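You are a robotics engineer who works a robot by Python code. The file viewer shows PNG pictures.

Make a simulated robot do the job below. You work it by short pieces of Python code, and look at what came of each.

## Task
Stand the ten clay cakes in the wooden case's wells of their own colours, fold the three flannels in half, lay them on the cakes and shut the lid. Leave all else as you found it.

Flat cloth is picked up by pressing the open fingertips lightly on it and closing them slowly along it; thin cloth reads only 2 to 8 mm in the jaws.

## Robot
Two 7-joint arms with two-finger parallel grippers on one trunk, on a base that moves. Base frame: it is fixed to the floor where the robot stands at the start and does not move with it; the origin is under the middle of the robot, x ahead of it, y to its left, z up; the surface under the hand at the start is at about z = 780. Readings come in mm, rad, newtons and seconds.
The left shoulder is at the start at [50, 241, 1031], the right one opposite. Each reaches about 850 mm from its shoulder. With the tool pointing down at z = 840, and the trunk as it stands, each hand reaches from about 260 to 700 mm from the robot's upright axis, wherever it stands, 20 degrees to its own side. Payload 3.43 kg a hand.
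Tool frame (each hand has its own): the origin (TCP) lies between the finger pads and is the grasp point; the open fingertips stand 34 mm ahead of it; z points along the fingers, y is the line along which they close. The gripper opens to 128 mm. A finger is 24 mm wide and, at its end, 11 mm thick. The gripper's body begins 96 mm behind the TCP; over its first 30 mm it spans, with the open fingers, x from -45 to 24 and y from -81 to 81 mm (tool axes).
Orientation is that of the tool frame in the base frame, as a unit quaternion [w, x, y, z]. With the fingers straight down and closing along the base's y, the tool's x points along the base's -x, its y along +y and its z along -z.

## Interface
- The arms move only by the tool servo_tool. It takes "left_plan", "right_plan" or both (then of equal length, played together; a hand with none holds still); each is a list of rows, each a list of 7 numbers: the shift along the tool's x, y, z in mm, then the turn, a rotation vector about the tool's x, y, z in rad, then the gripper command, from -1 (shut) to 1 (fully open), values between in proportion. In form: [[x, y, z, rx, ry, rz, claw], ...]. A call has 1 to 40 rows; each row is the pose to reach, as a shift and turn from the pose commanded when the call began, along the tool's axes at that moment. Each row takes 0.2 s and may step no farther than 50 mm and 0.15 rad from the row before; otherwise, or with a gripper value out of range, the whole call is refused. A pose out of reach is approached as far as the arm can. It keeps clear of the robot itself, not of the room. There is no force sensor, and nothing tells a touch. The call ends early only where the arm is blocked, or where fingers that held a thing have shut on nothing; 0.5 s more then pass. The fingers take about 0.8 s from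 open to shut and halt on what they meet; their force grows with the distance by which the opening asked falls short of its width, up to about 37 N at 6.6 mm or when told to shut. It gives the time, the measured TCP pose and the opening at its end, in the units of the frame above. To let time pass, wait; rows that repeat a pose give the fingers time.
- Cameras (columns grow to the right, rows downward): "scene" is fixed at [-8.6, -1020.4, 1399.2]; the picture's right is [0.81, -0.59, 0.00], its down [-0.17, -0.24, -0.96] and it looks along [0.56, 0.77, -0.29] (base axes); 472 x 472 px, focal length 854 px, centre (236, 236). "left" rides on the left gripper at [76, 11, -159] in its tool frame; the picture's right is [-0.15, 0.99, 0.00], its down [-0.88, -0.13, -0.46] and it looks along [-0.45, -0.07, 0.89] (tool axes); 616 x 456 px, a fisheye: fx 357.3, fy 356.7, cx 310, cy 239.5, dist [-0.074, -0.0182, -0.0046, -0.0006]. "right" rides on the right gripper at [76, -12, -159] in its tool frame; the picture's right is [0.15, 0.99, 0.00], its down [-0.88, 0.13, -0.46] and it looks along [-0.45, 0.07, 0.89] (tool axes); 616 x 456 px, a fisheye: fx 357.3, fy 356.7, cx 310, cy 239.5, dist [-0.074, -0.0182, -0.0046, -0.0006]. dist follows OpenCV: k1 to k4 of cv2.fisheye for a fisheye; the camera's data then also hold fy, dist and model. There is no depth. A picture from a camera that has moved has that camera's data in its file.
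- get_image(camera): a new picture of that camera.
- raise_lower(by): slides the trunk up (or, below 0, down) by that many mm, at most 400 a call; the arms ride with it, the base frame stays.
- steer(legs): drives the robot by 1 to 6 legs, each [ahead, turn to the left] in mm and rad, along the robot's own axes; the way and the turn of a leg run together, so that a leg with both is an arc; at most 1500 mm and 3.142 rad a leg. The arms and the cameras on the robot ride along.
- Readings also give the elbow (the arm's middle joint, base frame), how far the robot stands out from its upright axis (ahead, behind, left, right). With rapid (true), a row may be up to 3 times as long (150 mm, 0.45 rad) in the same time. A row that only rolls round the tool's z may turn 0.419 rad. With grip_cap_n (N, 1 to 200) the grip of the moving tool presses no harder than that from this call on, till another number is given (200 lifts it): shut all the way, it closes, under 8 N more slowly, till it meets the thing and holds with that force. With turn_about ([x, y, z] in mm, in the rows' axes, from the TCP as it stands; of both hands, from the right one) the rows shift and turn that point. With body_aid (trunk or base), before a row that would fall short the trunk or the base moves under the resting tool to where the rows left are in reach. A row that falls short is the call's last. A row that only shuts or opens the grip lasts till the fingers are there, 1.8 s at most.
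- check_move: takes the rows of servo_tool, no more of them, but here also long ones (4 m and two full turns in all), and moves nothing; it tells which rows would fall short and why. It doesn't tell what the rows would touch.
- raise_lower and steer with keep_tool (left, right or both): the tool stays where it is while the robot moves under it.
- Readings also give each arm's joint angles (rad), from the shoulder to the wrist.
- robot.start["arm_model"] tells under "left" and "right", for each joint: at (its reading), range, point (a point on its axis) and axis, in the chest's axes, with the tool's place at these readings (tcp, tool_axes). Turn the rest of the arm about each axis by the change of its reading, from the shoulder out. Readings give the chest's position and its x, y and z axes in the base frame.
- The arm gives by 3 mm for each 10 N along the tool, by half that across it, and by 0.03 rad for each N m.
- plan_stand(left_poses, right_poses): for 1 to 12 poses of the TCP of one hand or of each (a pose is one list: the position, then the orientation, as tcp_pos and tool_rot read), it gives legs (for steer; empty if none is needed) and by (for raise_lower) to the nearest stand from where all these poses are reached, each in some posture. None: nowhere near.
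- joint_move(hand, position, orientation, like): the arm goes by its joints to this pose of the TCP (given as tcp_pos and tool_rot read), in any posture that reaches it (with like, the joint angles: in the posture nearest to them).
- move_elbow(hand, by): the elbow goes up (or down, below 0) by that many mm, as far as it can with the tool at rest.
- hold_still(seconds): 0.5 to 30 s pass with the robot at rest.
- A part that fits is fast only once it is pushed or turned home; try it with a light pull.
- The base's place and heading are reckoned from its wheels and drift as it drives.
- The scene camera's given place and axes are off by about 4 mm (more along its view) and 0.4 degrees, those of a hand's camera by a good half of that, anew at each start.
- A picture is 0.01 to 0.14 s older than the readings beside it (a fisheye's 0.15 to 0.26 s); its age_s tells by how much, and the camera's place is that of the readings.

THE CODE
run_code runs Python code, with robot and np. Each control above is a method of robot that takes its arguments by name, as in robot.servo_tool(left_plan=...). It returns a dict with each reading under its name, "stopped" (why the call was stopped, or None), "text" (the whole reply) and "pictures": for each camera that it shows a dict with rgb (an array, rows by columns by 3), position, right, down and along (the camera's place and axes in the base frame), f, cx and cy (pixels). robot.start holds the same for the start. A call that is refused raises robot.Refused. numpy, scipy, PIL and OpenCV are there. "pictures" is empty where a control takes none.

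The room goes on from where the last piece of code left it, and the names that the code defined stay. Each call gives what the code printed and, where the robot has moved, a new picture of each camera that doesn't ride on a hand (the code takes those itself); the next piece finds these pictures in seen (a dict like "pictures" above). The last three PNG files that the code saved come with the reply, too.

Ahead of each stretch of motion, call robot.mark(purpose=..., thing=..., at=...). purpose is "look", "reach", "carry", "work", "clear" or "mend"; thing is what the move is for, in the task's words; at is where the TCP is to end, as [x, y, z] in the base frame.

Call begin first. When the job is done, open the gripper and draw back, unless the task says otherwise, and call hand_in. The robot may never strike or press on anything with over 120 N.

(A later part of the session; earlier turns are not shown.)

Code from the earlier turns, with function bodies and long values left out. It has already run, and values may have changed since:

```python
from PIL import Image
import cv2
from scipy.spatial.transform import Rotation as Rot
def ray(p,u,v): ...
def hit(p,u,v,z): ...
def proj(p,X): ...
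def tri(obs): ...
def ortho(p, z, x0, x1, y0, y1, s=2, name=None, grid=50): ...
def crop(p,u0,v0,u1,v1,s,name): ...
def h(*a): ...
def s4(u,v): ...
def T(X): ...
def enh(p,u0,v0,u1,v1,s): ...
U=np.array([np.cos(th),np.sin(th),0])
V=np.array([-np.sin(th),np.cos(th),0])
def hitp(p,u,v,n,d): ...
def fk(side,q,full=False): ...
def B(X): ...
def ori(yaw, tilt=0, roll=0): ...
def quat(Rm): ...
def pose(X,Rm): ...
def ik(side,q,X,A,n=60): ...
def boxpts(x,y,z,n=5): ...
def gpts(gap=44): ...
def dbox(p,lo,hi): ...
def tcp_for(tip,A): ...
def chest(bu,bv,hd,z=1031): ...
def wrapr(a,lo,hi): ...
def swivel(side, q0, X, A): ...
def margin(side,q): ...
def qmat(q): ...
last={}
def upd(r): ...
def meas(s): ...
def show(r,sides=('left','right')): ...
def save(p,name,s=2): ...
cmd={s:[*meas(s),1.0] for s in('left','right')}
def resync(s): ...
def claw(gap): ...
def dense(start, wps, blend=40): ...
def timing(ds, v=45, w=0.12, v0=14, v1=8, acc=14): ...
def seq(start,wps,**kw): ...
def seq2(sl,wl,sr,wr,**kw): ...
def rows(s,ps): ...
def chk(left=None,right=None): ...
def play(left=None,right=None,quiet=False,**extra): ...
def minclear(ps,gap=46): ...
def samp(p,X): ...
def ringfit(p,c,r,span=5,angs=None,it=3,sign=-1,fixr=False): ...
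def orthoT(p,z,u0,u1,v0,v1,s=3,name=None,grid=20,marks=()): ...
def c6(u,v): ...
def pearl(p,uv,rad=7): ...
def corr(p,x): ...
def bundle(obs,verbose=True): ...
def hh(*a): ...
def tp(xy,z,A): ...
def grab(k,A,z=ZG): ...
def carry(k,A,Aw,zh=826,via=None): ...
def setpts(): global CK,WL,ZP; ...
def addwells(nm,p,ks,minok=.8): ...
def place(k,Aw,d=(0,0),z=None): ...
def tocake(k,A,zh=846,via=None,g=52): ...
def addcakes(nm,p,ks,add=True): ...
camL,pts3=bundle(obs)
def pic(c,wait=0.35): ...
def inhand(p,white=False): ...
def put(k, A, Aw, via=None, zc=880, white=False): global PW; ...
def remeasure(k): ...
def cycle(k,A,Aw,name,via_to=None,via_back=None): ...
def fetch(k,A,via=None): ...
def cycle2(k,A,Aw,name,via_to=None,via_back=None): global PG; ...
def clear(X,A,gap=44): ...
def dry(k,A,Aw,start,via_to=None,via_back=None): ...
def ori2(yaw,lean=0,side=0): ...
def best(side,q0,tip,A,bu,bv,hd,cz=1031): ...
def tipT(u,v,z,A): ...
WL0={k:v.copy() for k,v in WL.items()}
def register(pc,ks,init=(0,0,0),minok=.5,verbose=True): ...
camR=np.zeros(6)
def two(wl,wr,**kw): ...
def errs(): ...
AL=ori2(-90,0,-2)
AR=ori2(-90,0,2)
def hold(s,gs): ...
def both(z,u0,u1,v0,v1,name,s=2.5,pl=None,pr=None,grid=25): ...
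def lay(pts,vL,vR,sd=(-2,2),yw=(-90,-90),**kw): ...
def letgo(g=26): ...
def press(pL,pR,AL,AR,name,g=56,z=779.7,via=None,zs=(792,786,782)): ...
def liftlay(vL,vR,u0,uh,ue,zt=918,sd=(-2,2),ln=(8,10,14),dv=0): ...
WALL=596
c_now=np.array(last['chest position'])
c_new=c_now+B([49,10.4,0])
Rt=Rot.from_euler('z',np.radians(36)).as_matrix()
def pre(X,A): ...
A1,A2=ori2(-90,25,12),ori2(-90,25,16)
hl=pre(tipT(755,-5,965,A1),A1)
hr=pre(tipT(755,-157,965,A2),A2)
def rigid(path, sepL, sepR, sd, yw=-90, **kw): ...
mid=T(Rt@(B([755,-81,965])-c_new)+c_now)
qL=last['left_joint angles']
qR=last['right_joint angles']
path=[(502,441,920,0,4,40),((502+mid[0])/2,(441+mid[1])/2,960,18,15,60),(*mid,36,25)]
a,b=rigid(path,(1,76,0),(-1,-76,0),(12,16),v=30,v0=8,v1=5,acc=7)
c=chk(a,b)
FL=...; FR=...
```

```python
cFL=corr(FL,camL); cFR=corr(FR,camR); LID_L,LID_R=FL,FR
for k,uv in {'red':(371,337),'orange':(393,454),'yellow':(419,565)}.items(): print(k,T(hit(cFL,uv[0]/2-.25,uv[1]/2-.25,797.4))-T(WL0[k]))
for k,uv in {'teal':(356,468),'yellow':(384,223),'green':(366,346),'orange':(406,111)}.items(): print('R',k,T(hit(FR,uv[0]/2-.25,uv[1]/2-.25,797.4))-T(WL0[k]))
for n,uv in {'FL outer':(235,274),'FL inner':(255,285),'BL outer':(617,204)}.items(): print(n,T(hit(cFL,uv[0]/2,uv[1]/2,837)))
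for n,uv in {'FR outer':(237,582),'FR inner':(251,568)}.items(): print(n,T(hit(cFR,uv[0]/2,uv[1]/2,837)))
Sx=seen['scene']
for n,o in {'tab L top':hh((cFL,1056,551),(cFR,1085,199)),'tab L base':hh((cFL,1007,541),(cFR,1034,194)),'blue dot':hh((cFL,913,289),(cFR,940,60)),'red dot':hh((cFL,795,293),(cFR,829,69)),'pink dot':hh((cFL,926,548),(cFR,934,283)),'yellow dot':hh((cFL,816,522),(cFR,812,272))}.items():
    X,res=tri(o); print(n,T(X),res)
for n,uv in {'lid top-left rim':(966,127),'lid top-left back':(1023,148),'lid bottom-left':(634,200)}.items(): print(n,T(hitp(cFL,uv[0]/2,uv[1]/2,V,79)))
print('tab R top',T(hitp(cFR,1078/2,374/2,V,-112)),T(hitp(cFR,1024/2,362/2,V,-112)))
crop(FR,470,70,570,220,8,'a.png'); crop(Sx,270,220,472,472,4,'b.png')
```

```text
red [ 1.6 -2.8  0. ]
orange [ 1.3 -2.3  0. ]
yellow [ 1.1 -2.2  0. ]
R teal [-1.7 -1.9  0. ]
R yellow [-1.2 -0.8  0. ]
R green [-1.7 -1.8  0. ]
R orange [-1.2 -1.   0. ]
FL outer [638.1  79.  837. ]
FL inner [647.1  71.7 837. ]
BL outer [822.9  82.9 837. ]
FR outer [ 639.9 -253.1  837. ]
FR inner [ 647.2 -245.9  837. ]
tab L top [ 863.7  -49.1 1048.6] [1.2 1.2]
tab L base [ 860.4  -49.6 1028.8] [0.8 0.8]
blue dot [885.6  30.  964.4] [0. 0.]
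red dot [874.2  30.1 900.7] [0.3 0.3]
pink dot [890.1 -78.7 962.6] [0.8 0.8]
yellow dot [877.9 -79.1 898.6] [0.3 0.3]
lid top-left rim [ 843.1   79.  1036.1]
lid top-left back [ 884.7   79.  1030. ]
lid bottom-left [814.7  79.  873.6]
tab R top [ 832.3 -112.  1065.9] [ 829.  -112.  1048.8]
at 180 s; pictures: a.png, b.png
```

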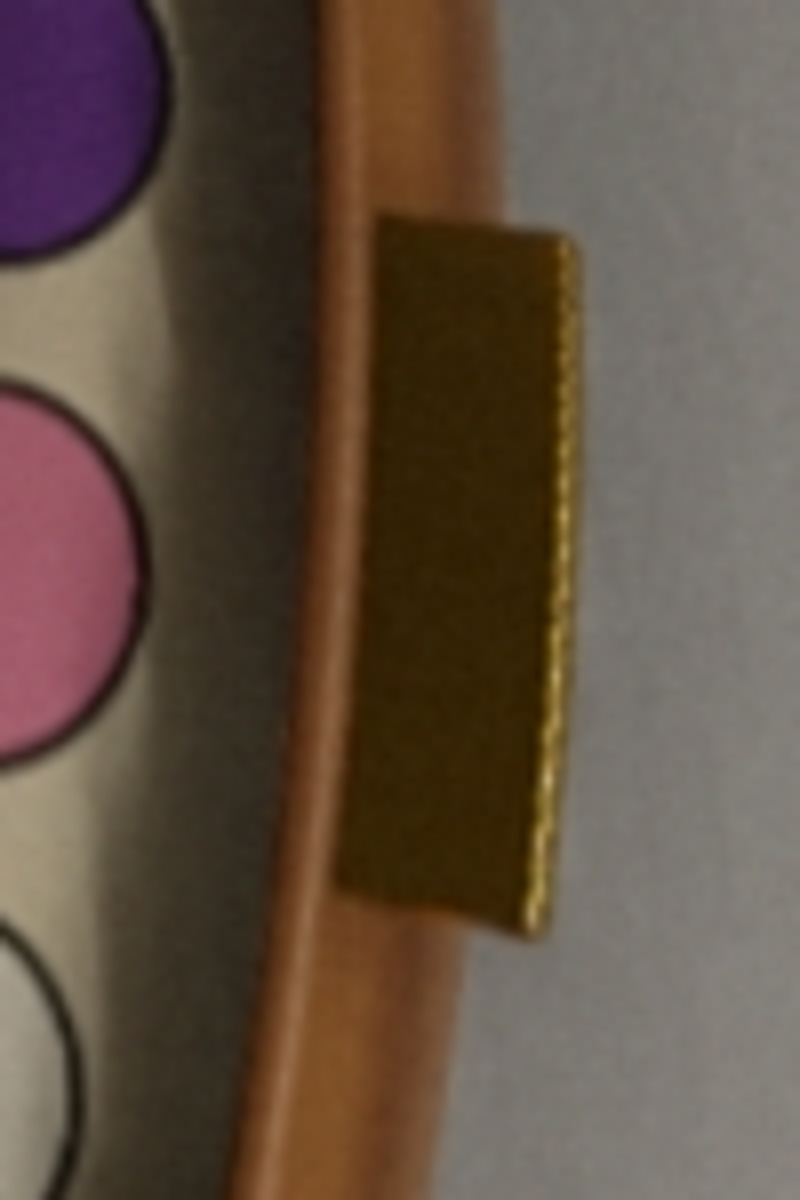

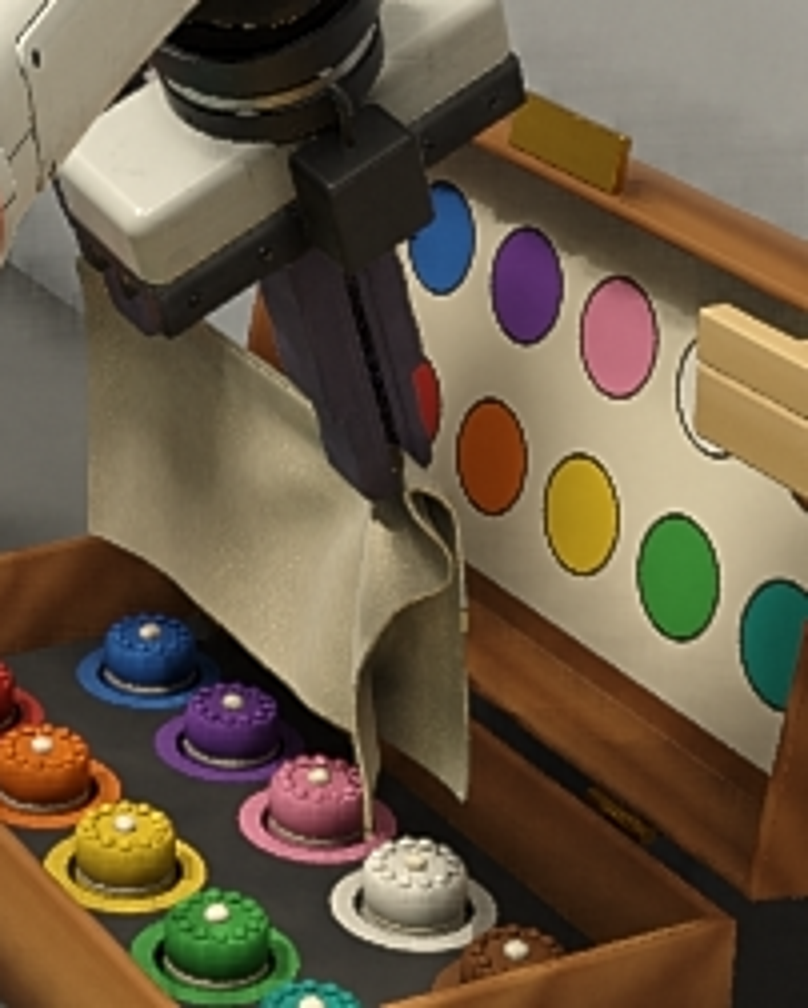

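```python
def clear(X,A,gap=44):
    p=gpts(gap)@A.T+X; p=np.stack([p@U,p@V,p[:,2]],-1)
    a=np.radians(10); q=p-[829,0,839]; pl=np.stack([q[:,0]*np.cos(a)-q[:,2]*np.sin(a),q[:,1],q[:,0]*np.sin(a)+q[:,2]*np.cos(a)],-1)
    return dict(left=round(WALL-p[:,1].max()),back=round(938-p[:,0].max()),lid=round(dbox(pl,[0,-250,0],[45,83,213])),
      case=round(min(dbox(p,[638,72,780],[826,82,837]),dbox(p,[640,-253,780],[829,-244,837]),dbox(p,[638,-253,780],[648,82,837]),dbox(p,[815,-253,780],[829,82,837]))))
path=[(799,-92,946,1,30,12),(790,-92,915,1,30,12),(702,-81,831,1,32,15),(693,-81,826,1,32)]
a,b=rigid(path,(0,76,0),(0,-76,0),(12,16),v=17,v0=8,v1=5,acc=6)
c=chk(a,b); print(len(a),minclear(a,4),minclear(b,4),clear(*a[-1][:2],22),clear(*b[-1][:2],22))
if 'every row' in c['text']:
    robot.mark(purpose='carry',thing='beige flannel',at=a[-1][0].tolist())
    r=play(a,b)
    FL=pic('left'); FR=pic('right'); save(FL,'a.png'); save(FR,'b.png'); both(814,620,840,-270,100,'c.png',s=2.2)
```

```text
every row is in reach
15 {'left': 536, 'back': 130, 'lid': 39, 'case': 15} {'left': 702, 'back': 125, 'lid': 36, 'case': 16} {'left': 542, 'back': 226, 'lid': 117, 'case': 8} {'left': 708, 'back': 223, 'lid': 114, 'case': 7}
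left rows 15 err [-0.3 -0.8 -0.5] rot err deg [0.  0.1 0. ]
right rows 15 err [ 0.1 -0.  -0.4] rot err deg [-0.3  0.3  0. ]
t 183.5 stopped None
  left T [673.9 -13.1 853.7] gap 2.6 q [1.6, 0.16, -1.54, 1.54, 1.03, -1.77, -0.09] elb [ 503.6  232.5 1039. ]
  right T [ 677.2 -166.7  853.3] gap 2.6 q [1.74, 0.74, -1.74, 1.8, -1.76, 0.95, -0.61] elb [ 368.2 -464.3 1068. ]
at 183 s; pictures: scene, a.png, b.png, c.png
```

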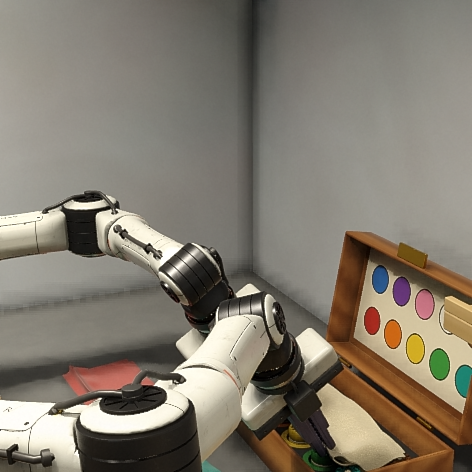

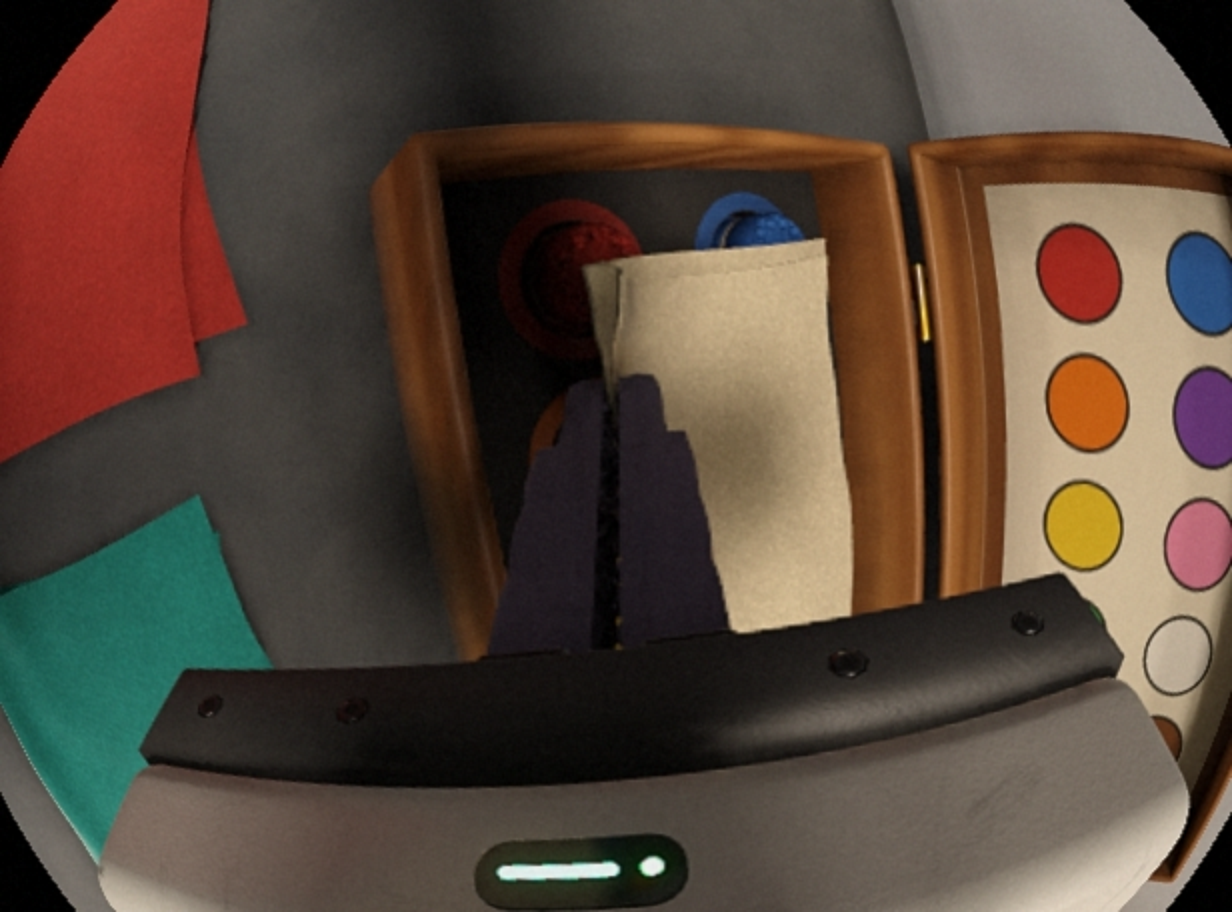

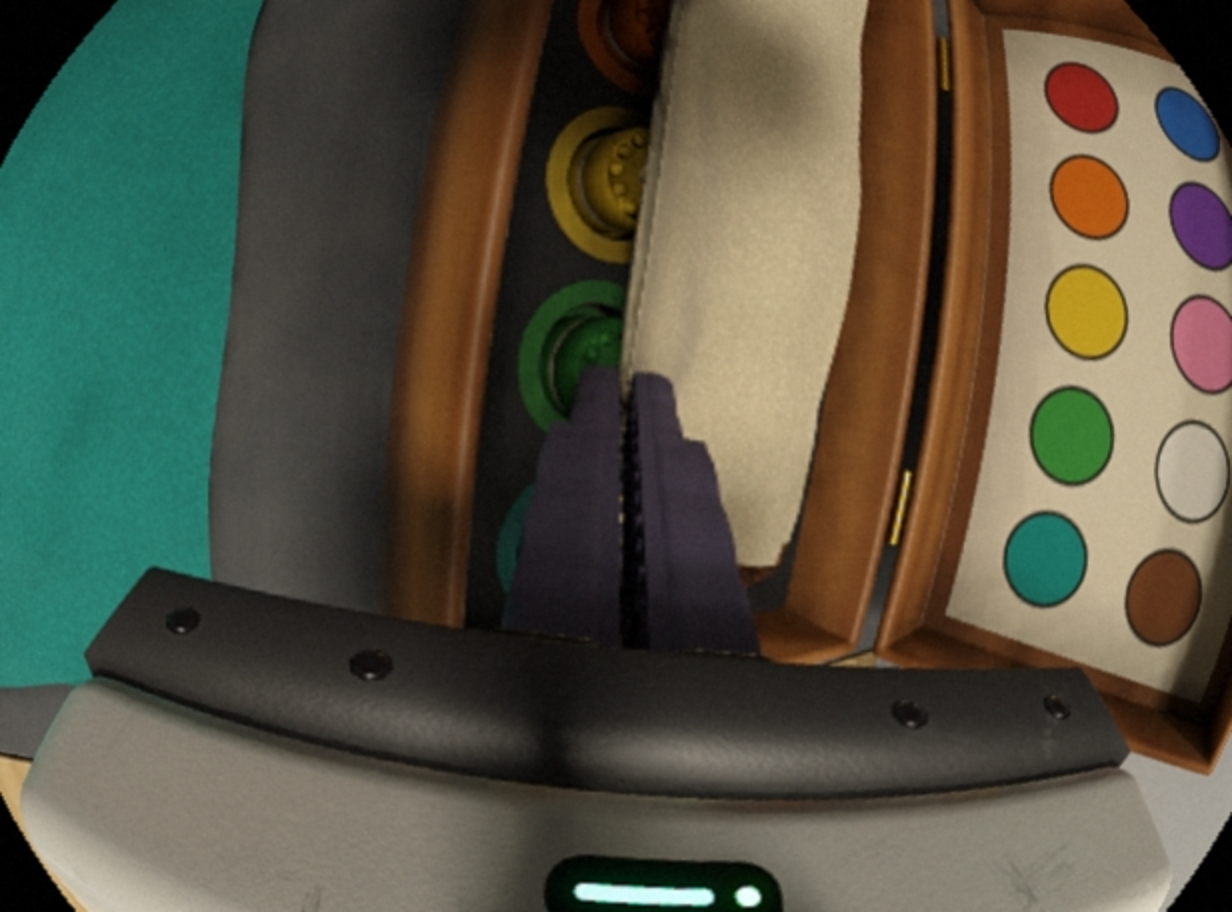

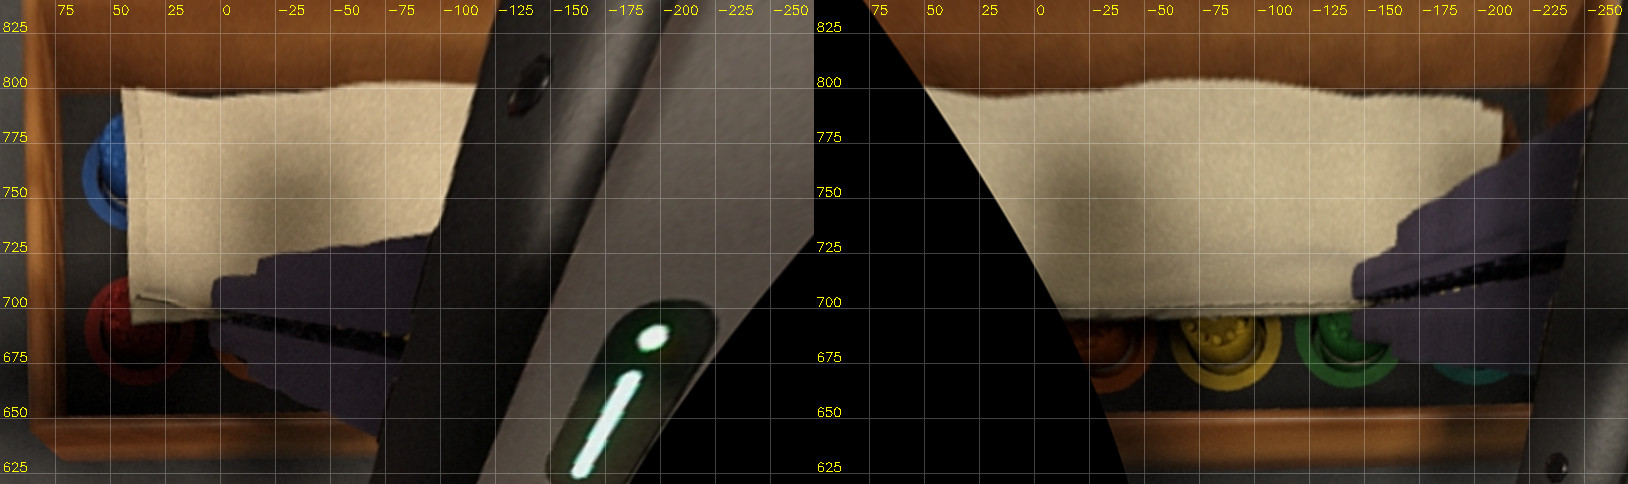

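```python
robot.mark(purpose='clear',thing='beige flannel',at=(cmd['left'][0]+B([-25,0,50])).tolist())
letgo(22)
Xl,Al,_=cmd['left'];Xr,Ar,_=cmd['right']
AL=ori2(-90,0,-2); AR=ori2(-90,0,2); G=claw(40)
wl=[(Xl+B([-22,0,62]),Al,claw(22),25),(tipT(470,238,860,AL),AL,G)]; wr=[(Xr+B([-22,0,62]),Ar,claw(22),25),(tipT(470,68,860,AR),AR,G)]
a,b=two(wl,wr,v=40); c=chk(a,b); print(minclear(a,None),minclear(b,None))
if 'every row' in c['text']:
    robot.mark(purpose='reach',thing='red flannel',at=a[-1][0].tolist())
    r=play(a,b)
    FL=pic('left'); FR=pic('right'); save(FL,'a.png'); save(FR,'b.png'); both(784,400,650,0,310,'c.png')
```

```text
every row is in reach
{'left': 250, 'back': 232, 'lid': 123, 'case': 13} {'left': 434, 'back': 229, 'lid': 120, 'case': 15}
left rows 12 err [ 0.5 -0.5 -0.2] rot err deg [ 0.2 -0.2  0. ]
right rows 12 err [ 0.1  0.2 -0.6] rot err deg [-0.1  0.1  0.2]
t 187.1 stopped None
  left T [470.5 238.7 893.8] gap 39.6 q [1.77, 1.23, -1.4, 2.27, 1.87, -1.77, -0.4] elb [ 337.5  506.  1056. ]
  right T [470.1  67.  893.4] gap 38.6 q [1.94, -0.05, -1.61, 1.59, -1.2, 1.48, -0.05] elb [ 439.3 -239.6 1140. ]
at 187 s; pictures: scene, a.png, b.png, c.png
```

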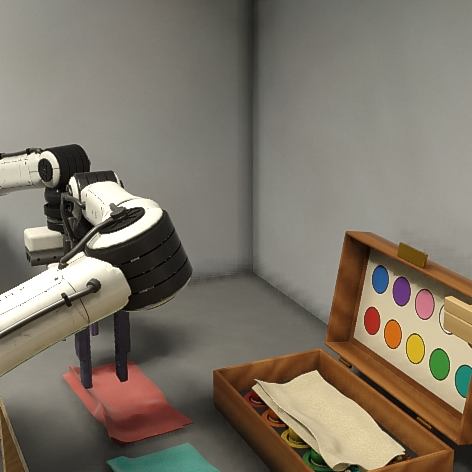

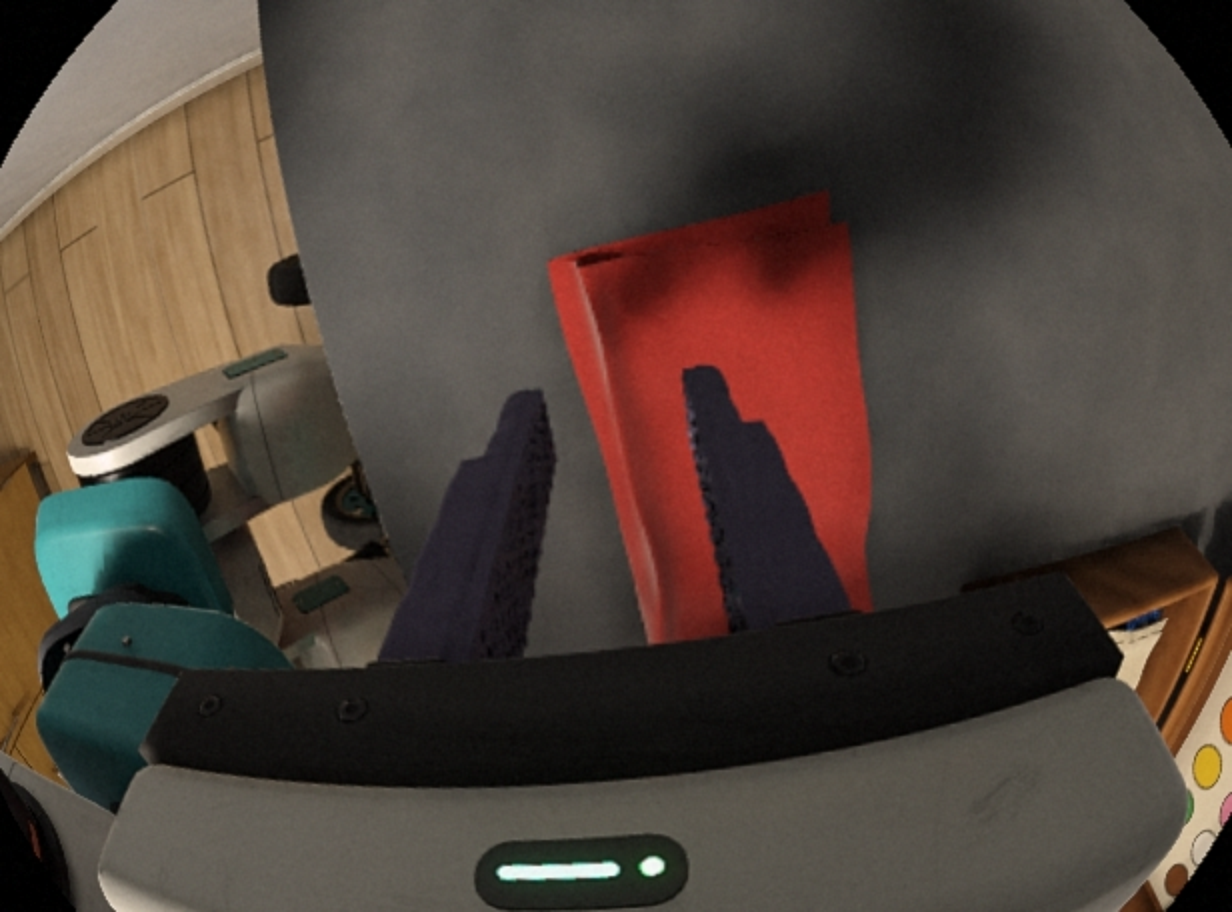

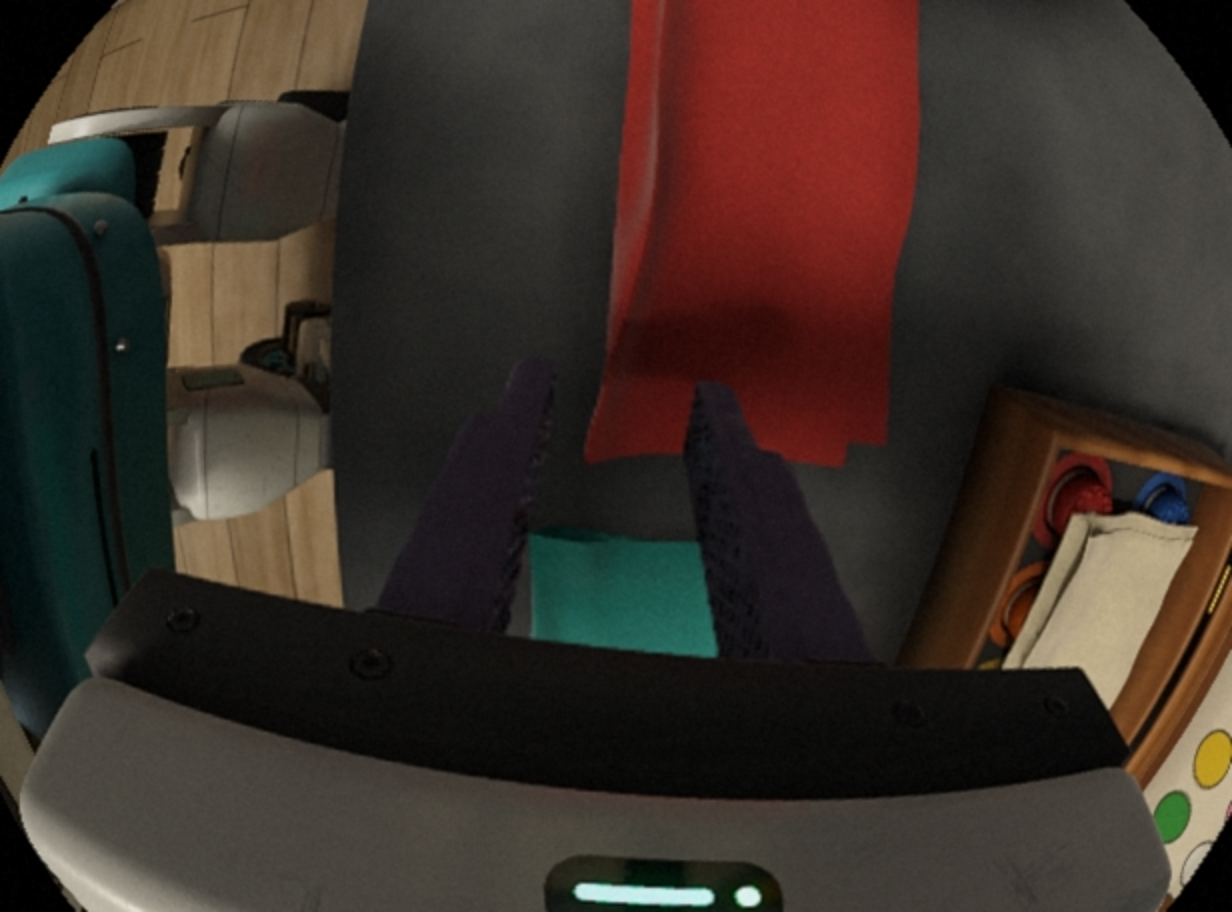

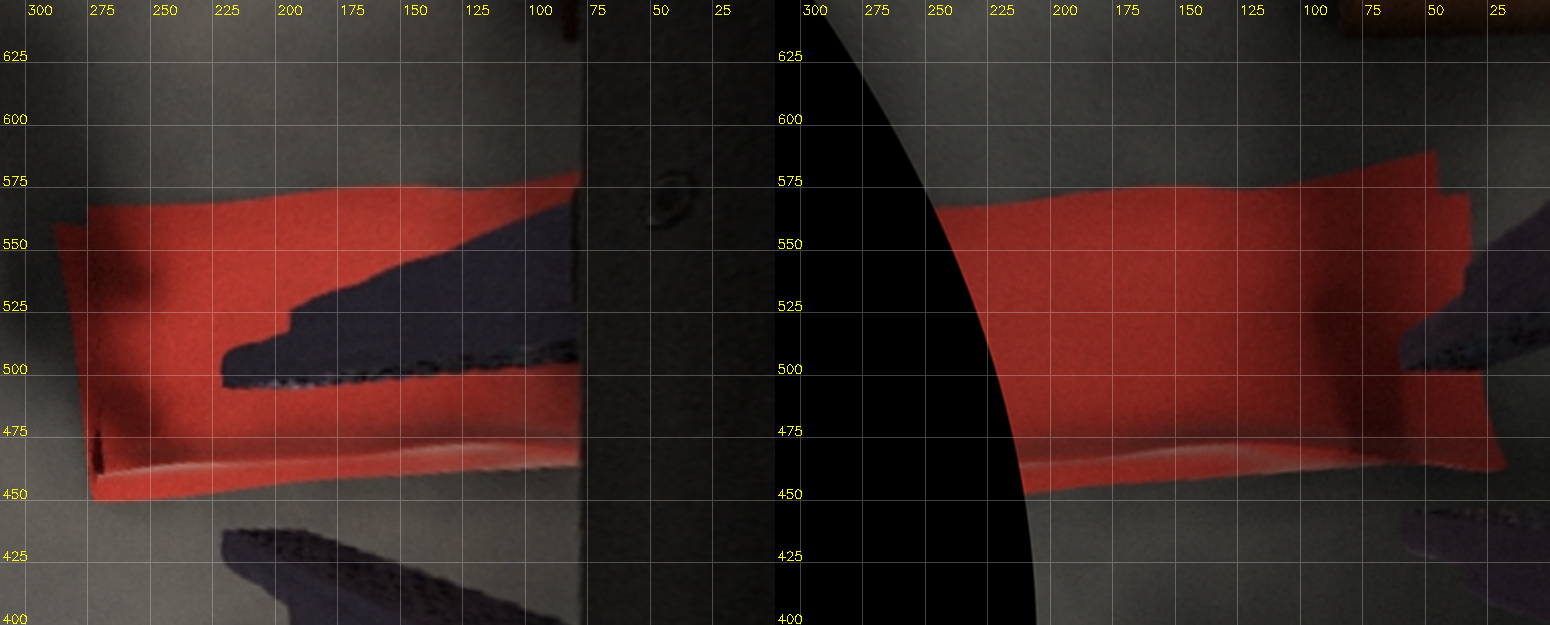

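```python
def pinch_fold(pL,pR,dL,dR,g0,z,AL,AR,name):
    # far finger drags by d; the near finger does the rest of the closing
    gaps=list(np.linspace(g0,0,8)[1:]); a=[];b=[]
    for i,g in enumerate(gaps+[0]):
        f=i/len(gaps)
        a.append((tipT(pL[0]+f*((g0-3)/2-dL),pL[1],z,AL),AL,claw(g))); b.append((tipT(pR[0]+f*((g0-3)/2-dR),pR[1],z,AR),AR,claw(g)))
    robot.mark(purpose='reach',thing=name,at=a[-1][0].tolist())
    return play(a,b)
def press2(pL,pR,AL,AR,name,g,z):
    G=claw(g)
    a,b=two([(tipT(*pL,806,AL),AL,G)],[(tipT(*pR,806,AR),AR,G)],v=25,v1=12)
    for zz in(797,790,785,z):
        a.append((tipT(*pL,zz,AL),AL,G)); b.append((tipT(*pR,zz,AR),AR,G))
    c=chk(a,b)
    if 'every row' not in c['text']: return None
    robot.mark(purpose='reach',thing=name,at=a[-1][0].tolist())
    return play(a,b)
pL=(461,234);pR=(467,64)
r=press2(pL,pR,AL,AR,'red flannel',40,781)
FL=pic('left'); FR=pic('right')
def duo(name,r0=60,r1=330,c0=130,c1=490): Image.fromarray(np.hstack([cv2.resize(q['rgb'][r0:r1,c0:c1],None,fx=2.4,fy=2.4,interpolation=cv2.INTER_CUBIC) for q in(FL,FR)])).save(name)
duo('a.png')
```

```text
every row is in reach
left rows 8 err [ 0.2 -0.4  1. ] rot err deg [ 0.3 -0.3  0. ]
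right rows 8 err [ 0.5 -0.   1.4] rot err deg [-0.1 -0.   0.2]
t 189.0 stopped None
  left T [461.2 234.8 816. ] gap 39.6 q [1.63, 1.28, -1.54, 2.37, 1.65, -1.59, -0.39] elb [ 329.   512.4 1036. ]
  right T [467.5  62.8 816.4] gap 38.4 q [1.83, -0.05, -1.73, 1.66, -1.33, 1.35, 0.0] elb [ 449.7 -240.4 1105. ]
at 189 s; pictures: scene, a.png
```

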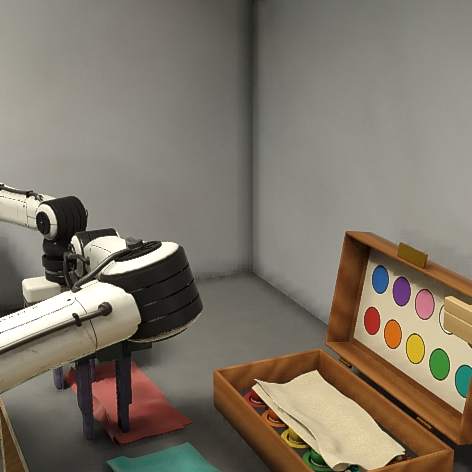

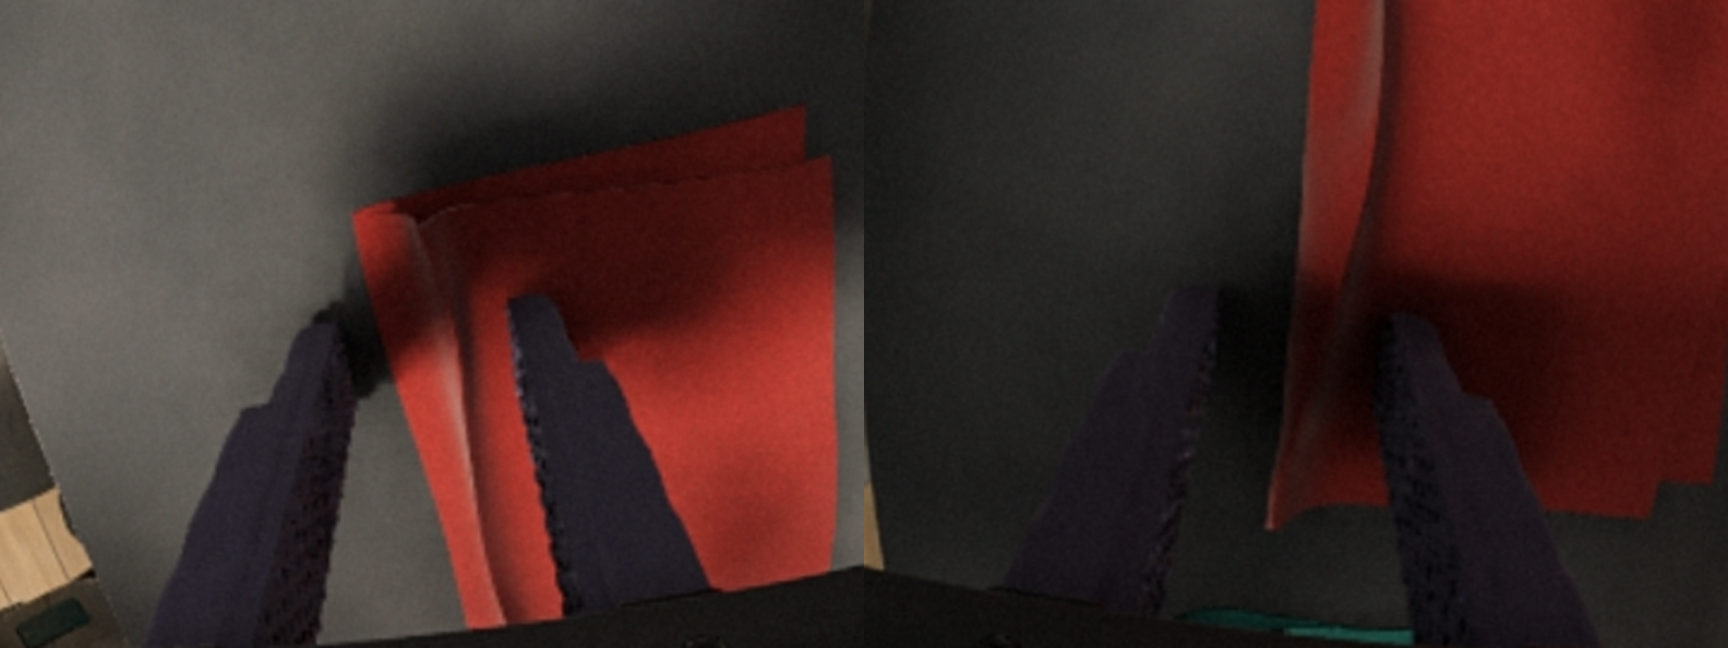

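```python
r=pinch_fold(pL,pR,9,3,40,780.4,AL,AR,'red flannel')
FL=pic('left'); FR=pic('right'); duo('a.png',0,330); both(783,400,650,0,310,'c.png')
```

```text
left rows 8 err [-1.8 -0.4  1.7] rot err deg [ 0.2  0.3 -0. ]
right rows 8 err [-2.   0.1  1.9] rot err deg [0.1 0.1 0.2]
t 191.6 stopped None
  left T [468.7 234.8 816.1] gap 2.2 q [1.62, 1.26, -1.54, 2.33, 1.66, -1.59, -0.41] elb [ 333.4  510.4 1036. ]
  right T [480.5  62.9 816.3] gap 2.2 q [1.82, -0.05, -1.74, 1.62, -1.32, 1.35, -0.04] elb [ 450.7 -240.2 1101. ]
at 192 s; pictures: scene, a.png, c.png
```

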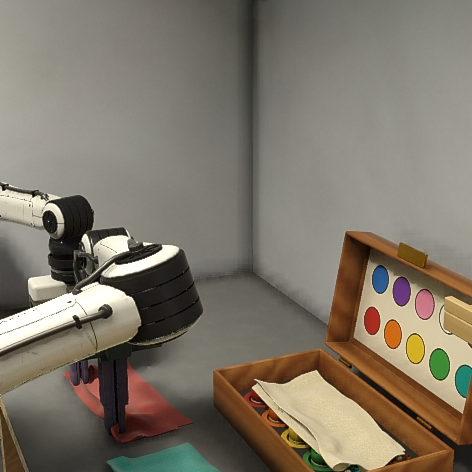

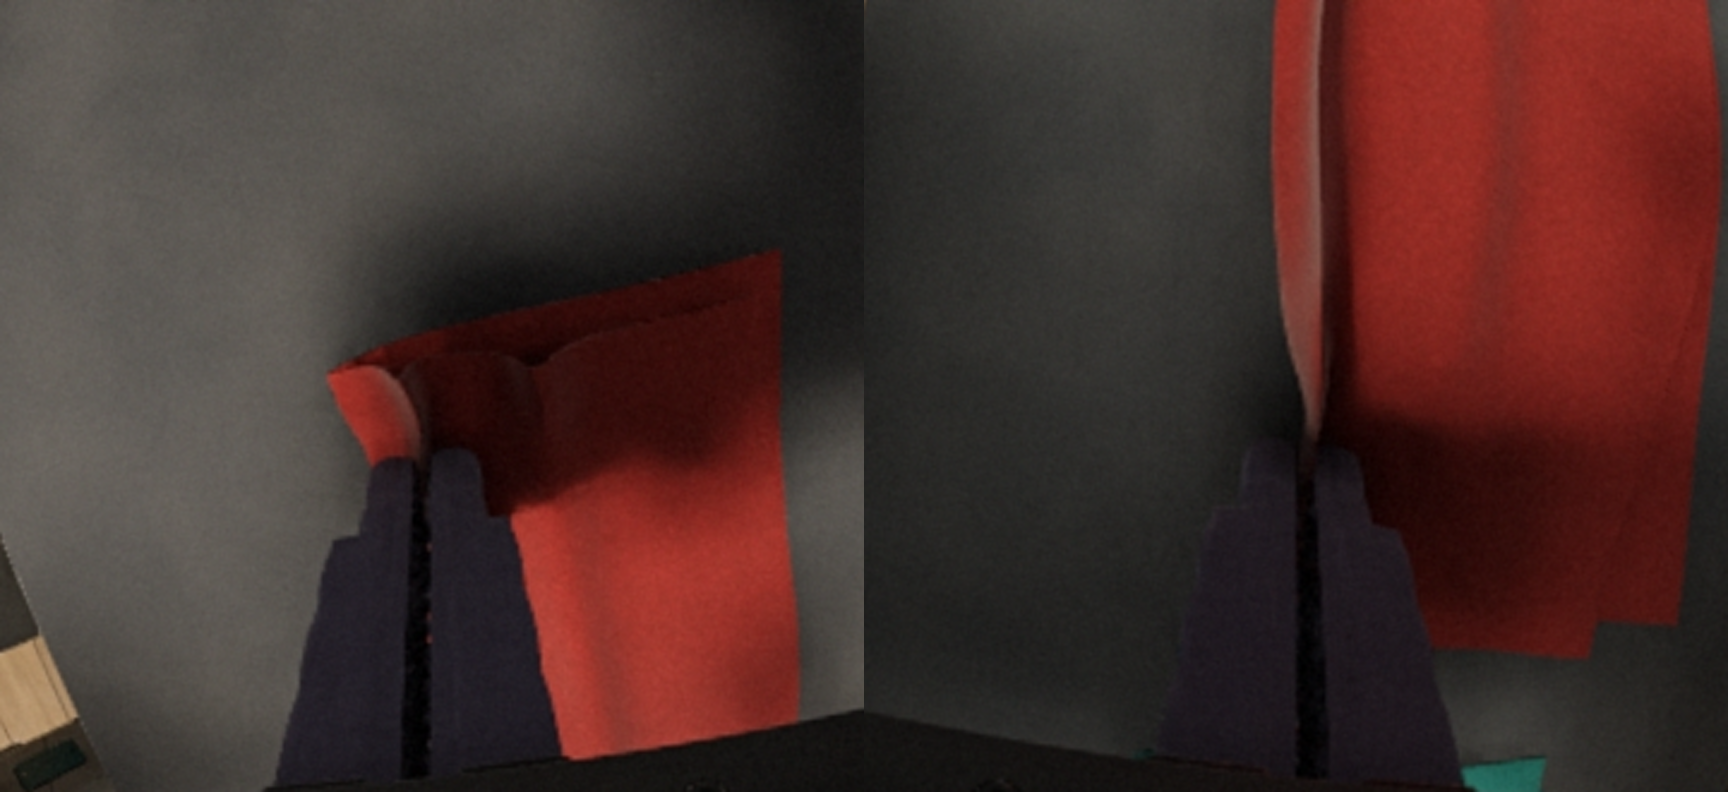

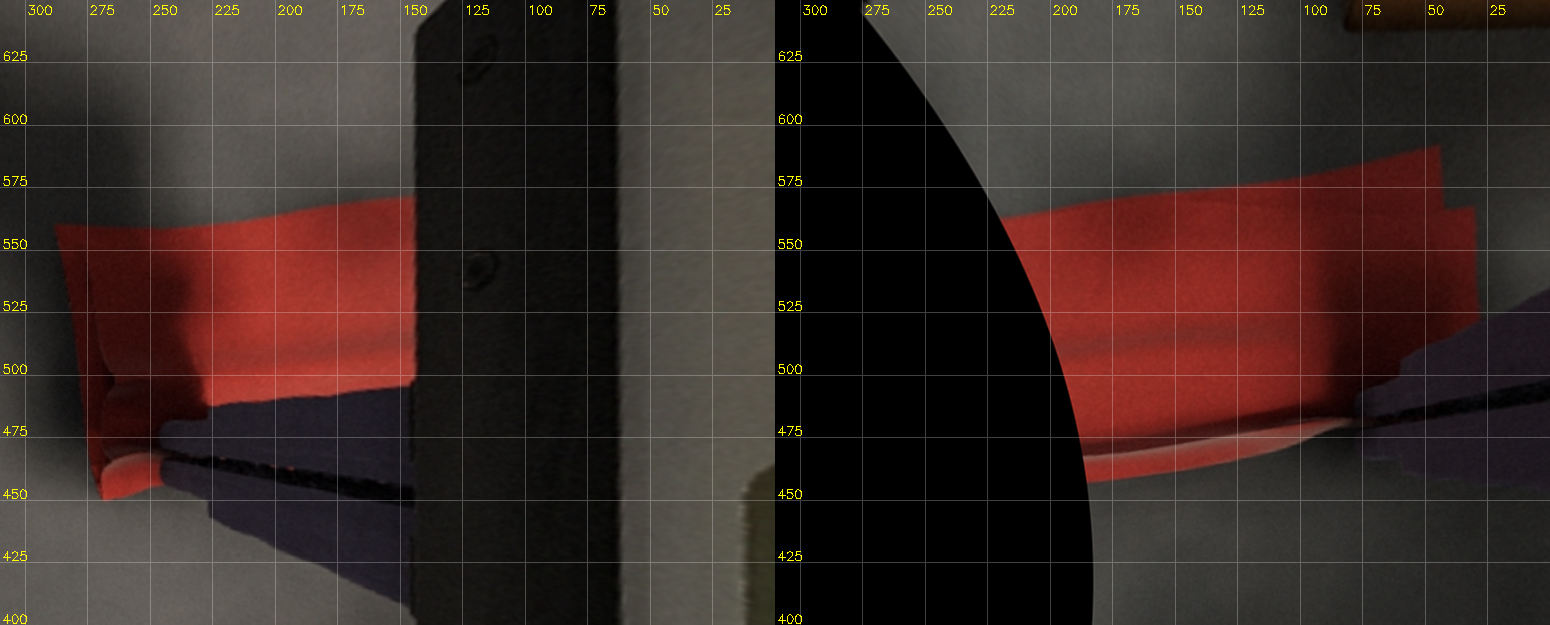

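```python
robot.mark(purpose='mend',thing='red flannel',at=tipT(468,234,782,AL).tolist())
A3=ori2(-90,3.5,0); A2_=ori2(-90,2,-1)
ps=[(tipT(469,234,786,A2_),A2_,claw(12)),(tipT(464,234,787,A3),A3,claw(26)),(tipT(457,234,787,A3),A3,claw(38)),(tipT(453,234,786,A3),A3,claw(38)),(tipT(452,234,782.5,A3),A3,claw(38)),(tipT(452,234,780.3,A3),A3,claw(38))]
r=play(left=ps)
FL=pic('left'); FR=pic('right'); duo('a.png',0,330); both(783,400,650,0,310,'c.png')
```

```text
left rows 6 err [-0.2 -0.5  1.6] rot err deg [ 0.  -0.1  0.1]
t 193.1 stopped None
  left T [449.7 233.5 815.8] gap 37.7 q [1.62, 1.29, -1.53, 2.46, 1.59, -1.6, -0.31] elb [ 325.5  513.6 1036. ]
at 193 s; pictures: scene, a.png, c.png
```

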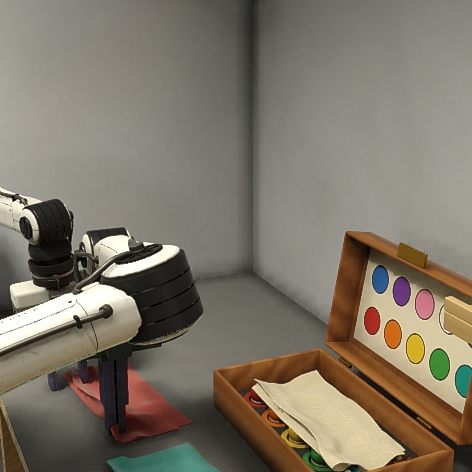

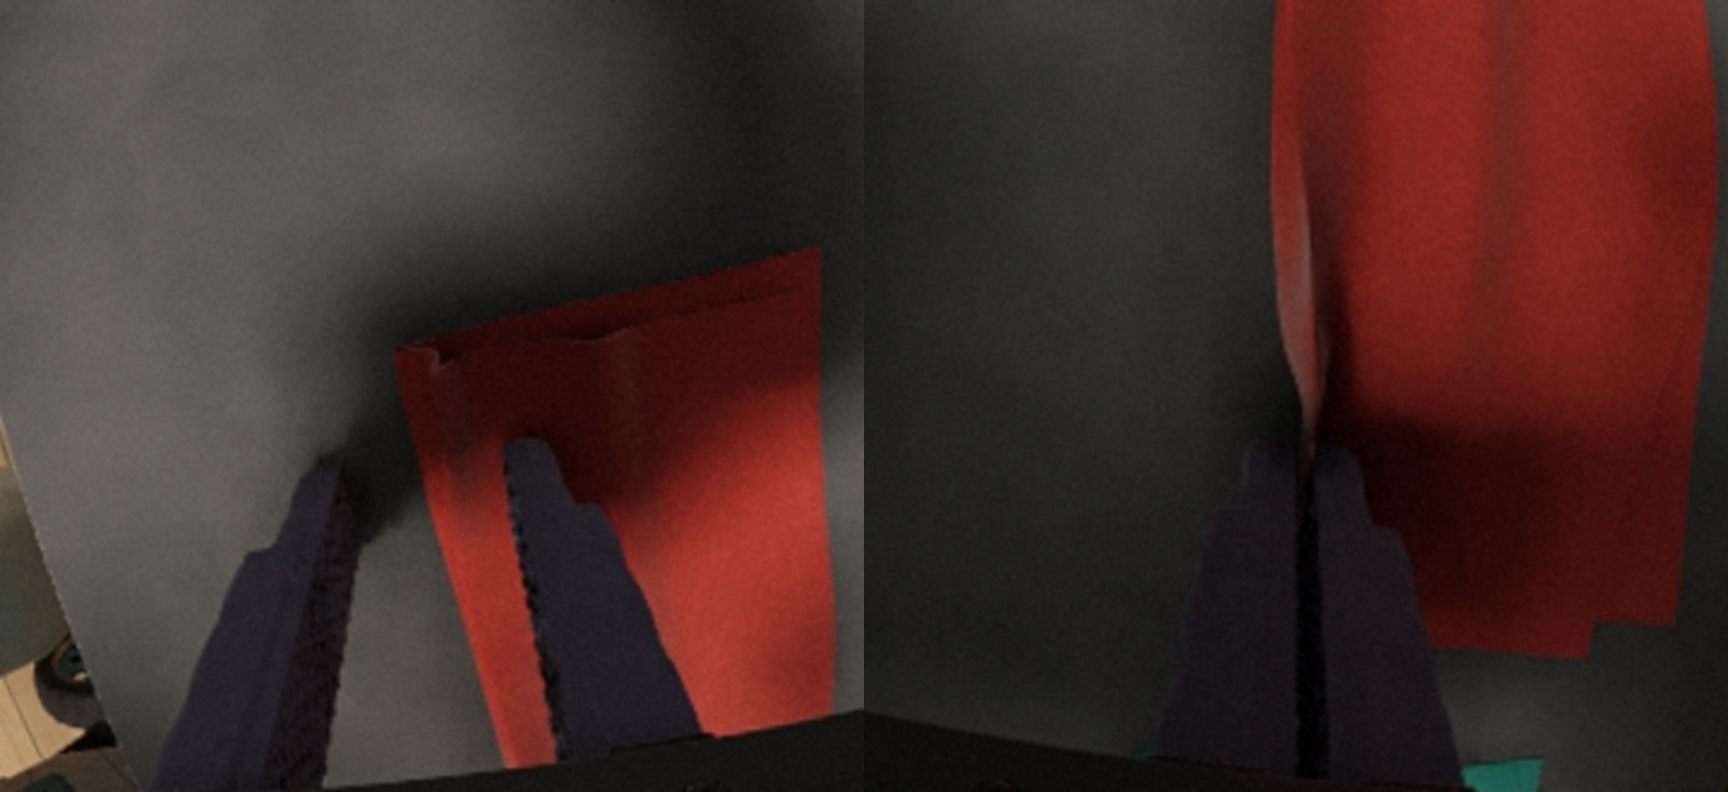

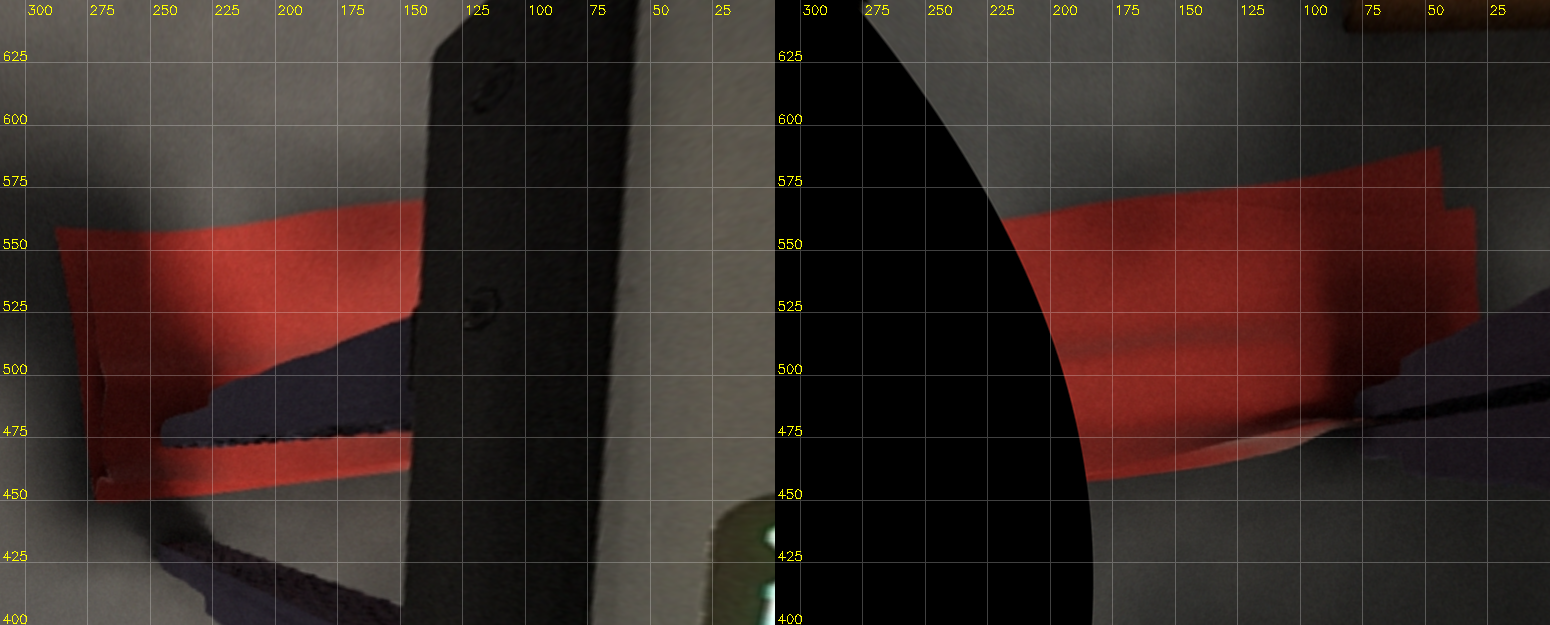

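```python
gaps=list(np.linspace(38,0,7)[1:]); ps=[]
for i,g in enumerate(gaps+[0]):
    ps.append((tipT(452+min(1,i/len(gaps))*19.5,234,780.1,A3),A3,claw(g)))
r=play(left=ps)
FL=pic('left'); FR=pic('right'); duo('a.png',0,330); both(783,400,650,0,310,'c.png')
```

```text
left rows 7 err [-1.6 -0.2  2. ] rot err deg [ 0.   0.3 -0.3]
t 195.1 stopped None
  left T [467.8 233.8 816. ] gap 2.2 q [1.62, 1.25, -1.53, 2.38, 1.59, -1.6, -0.35] elb [ 334.9  508.5 1035. ]
at 195 s; pictures: scene, a.png, c.png
```

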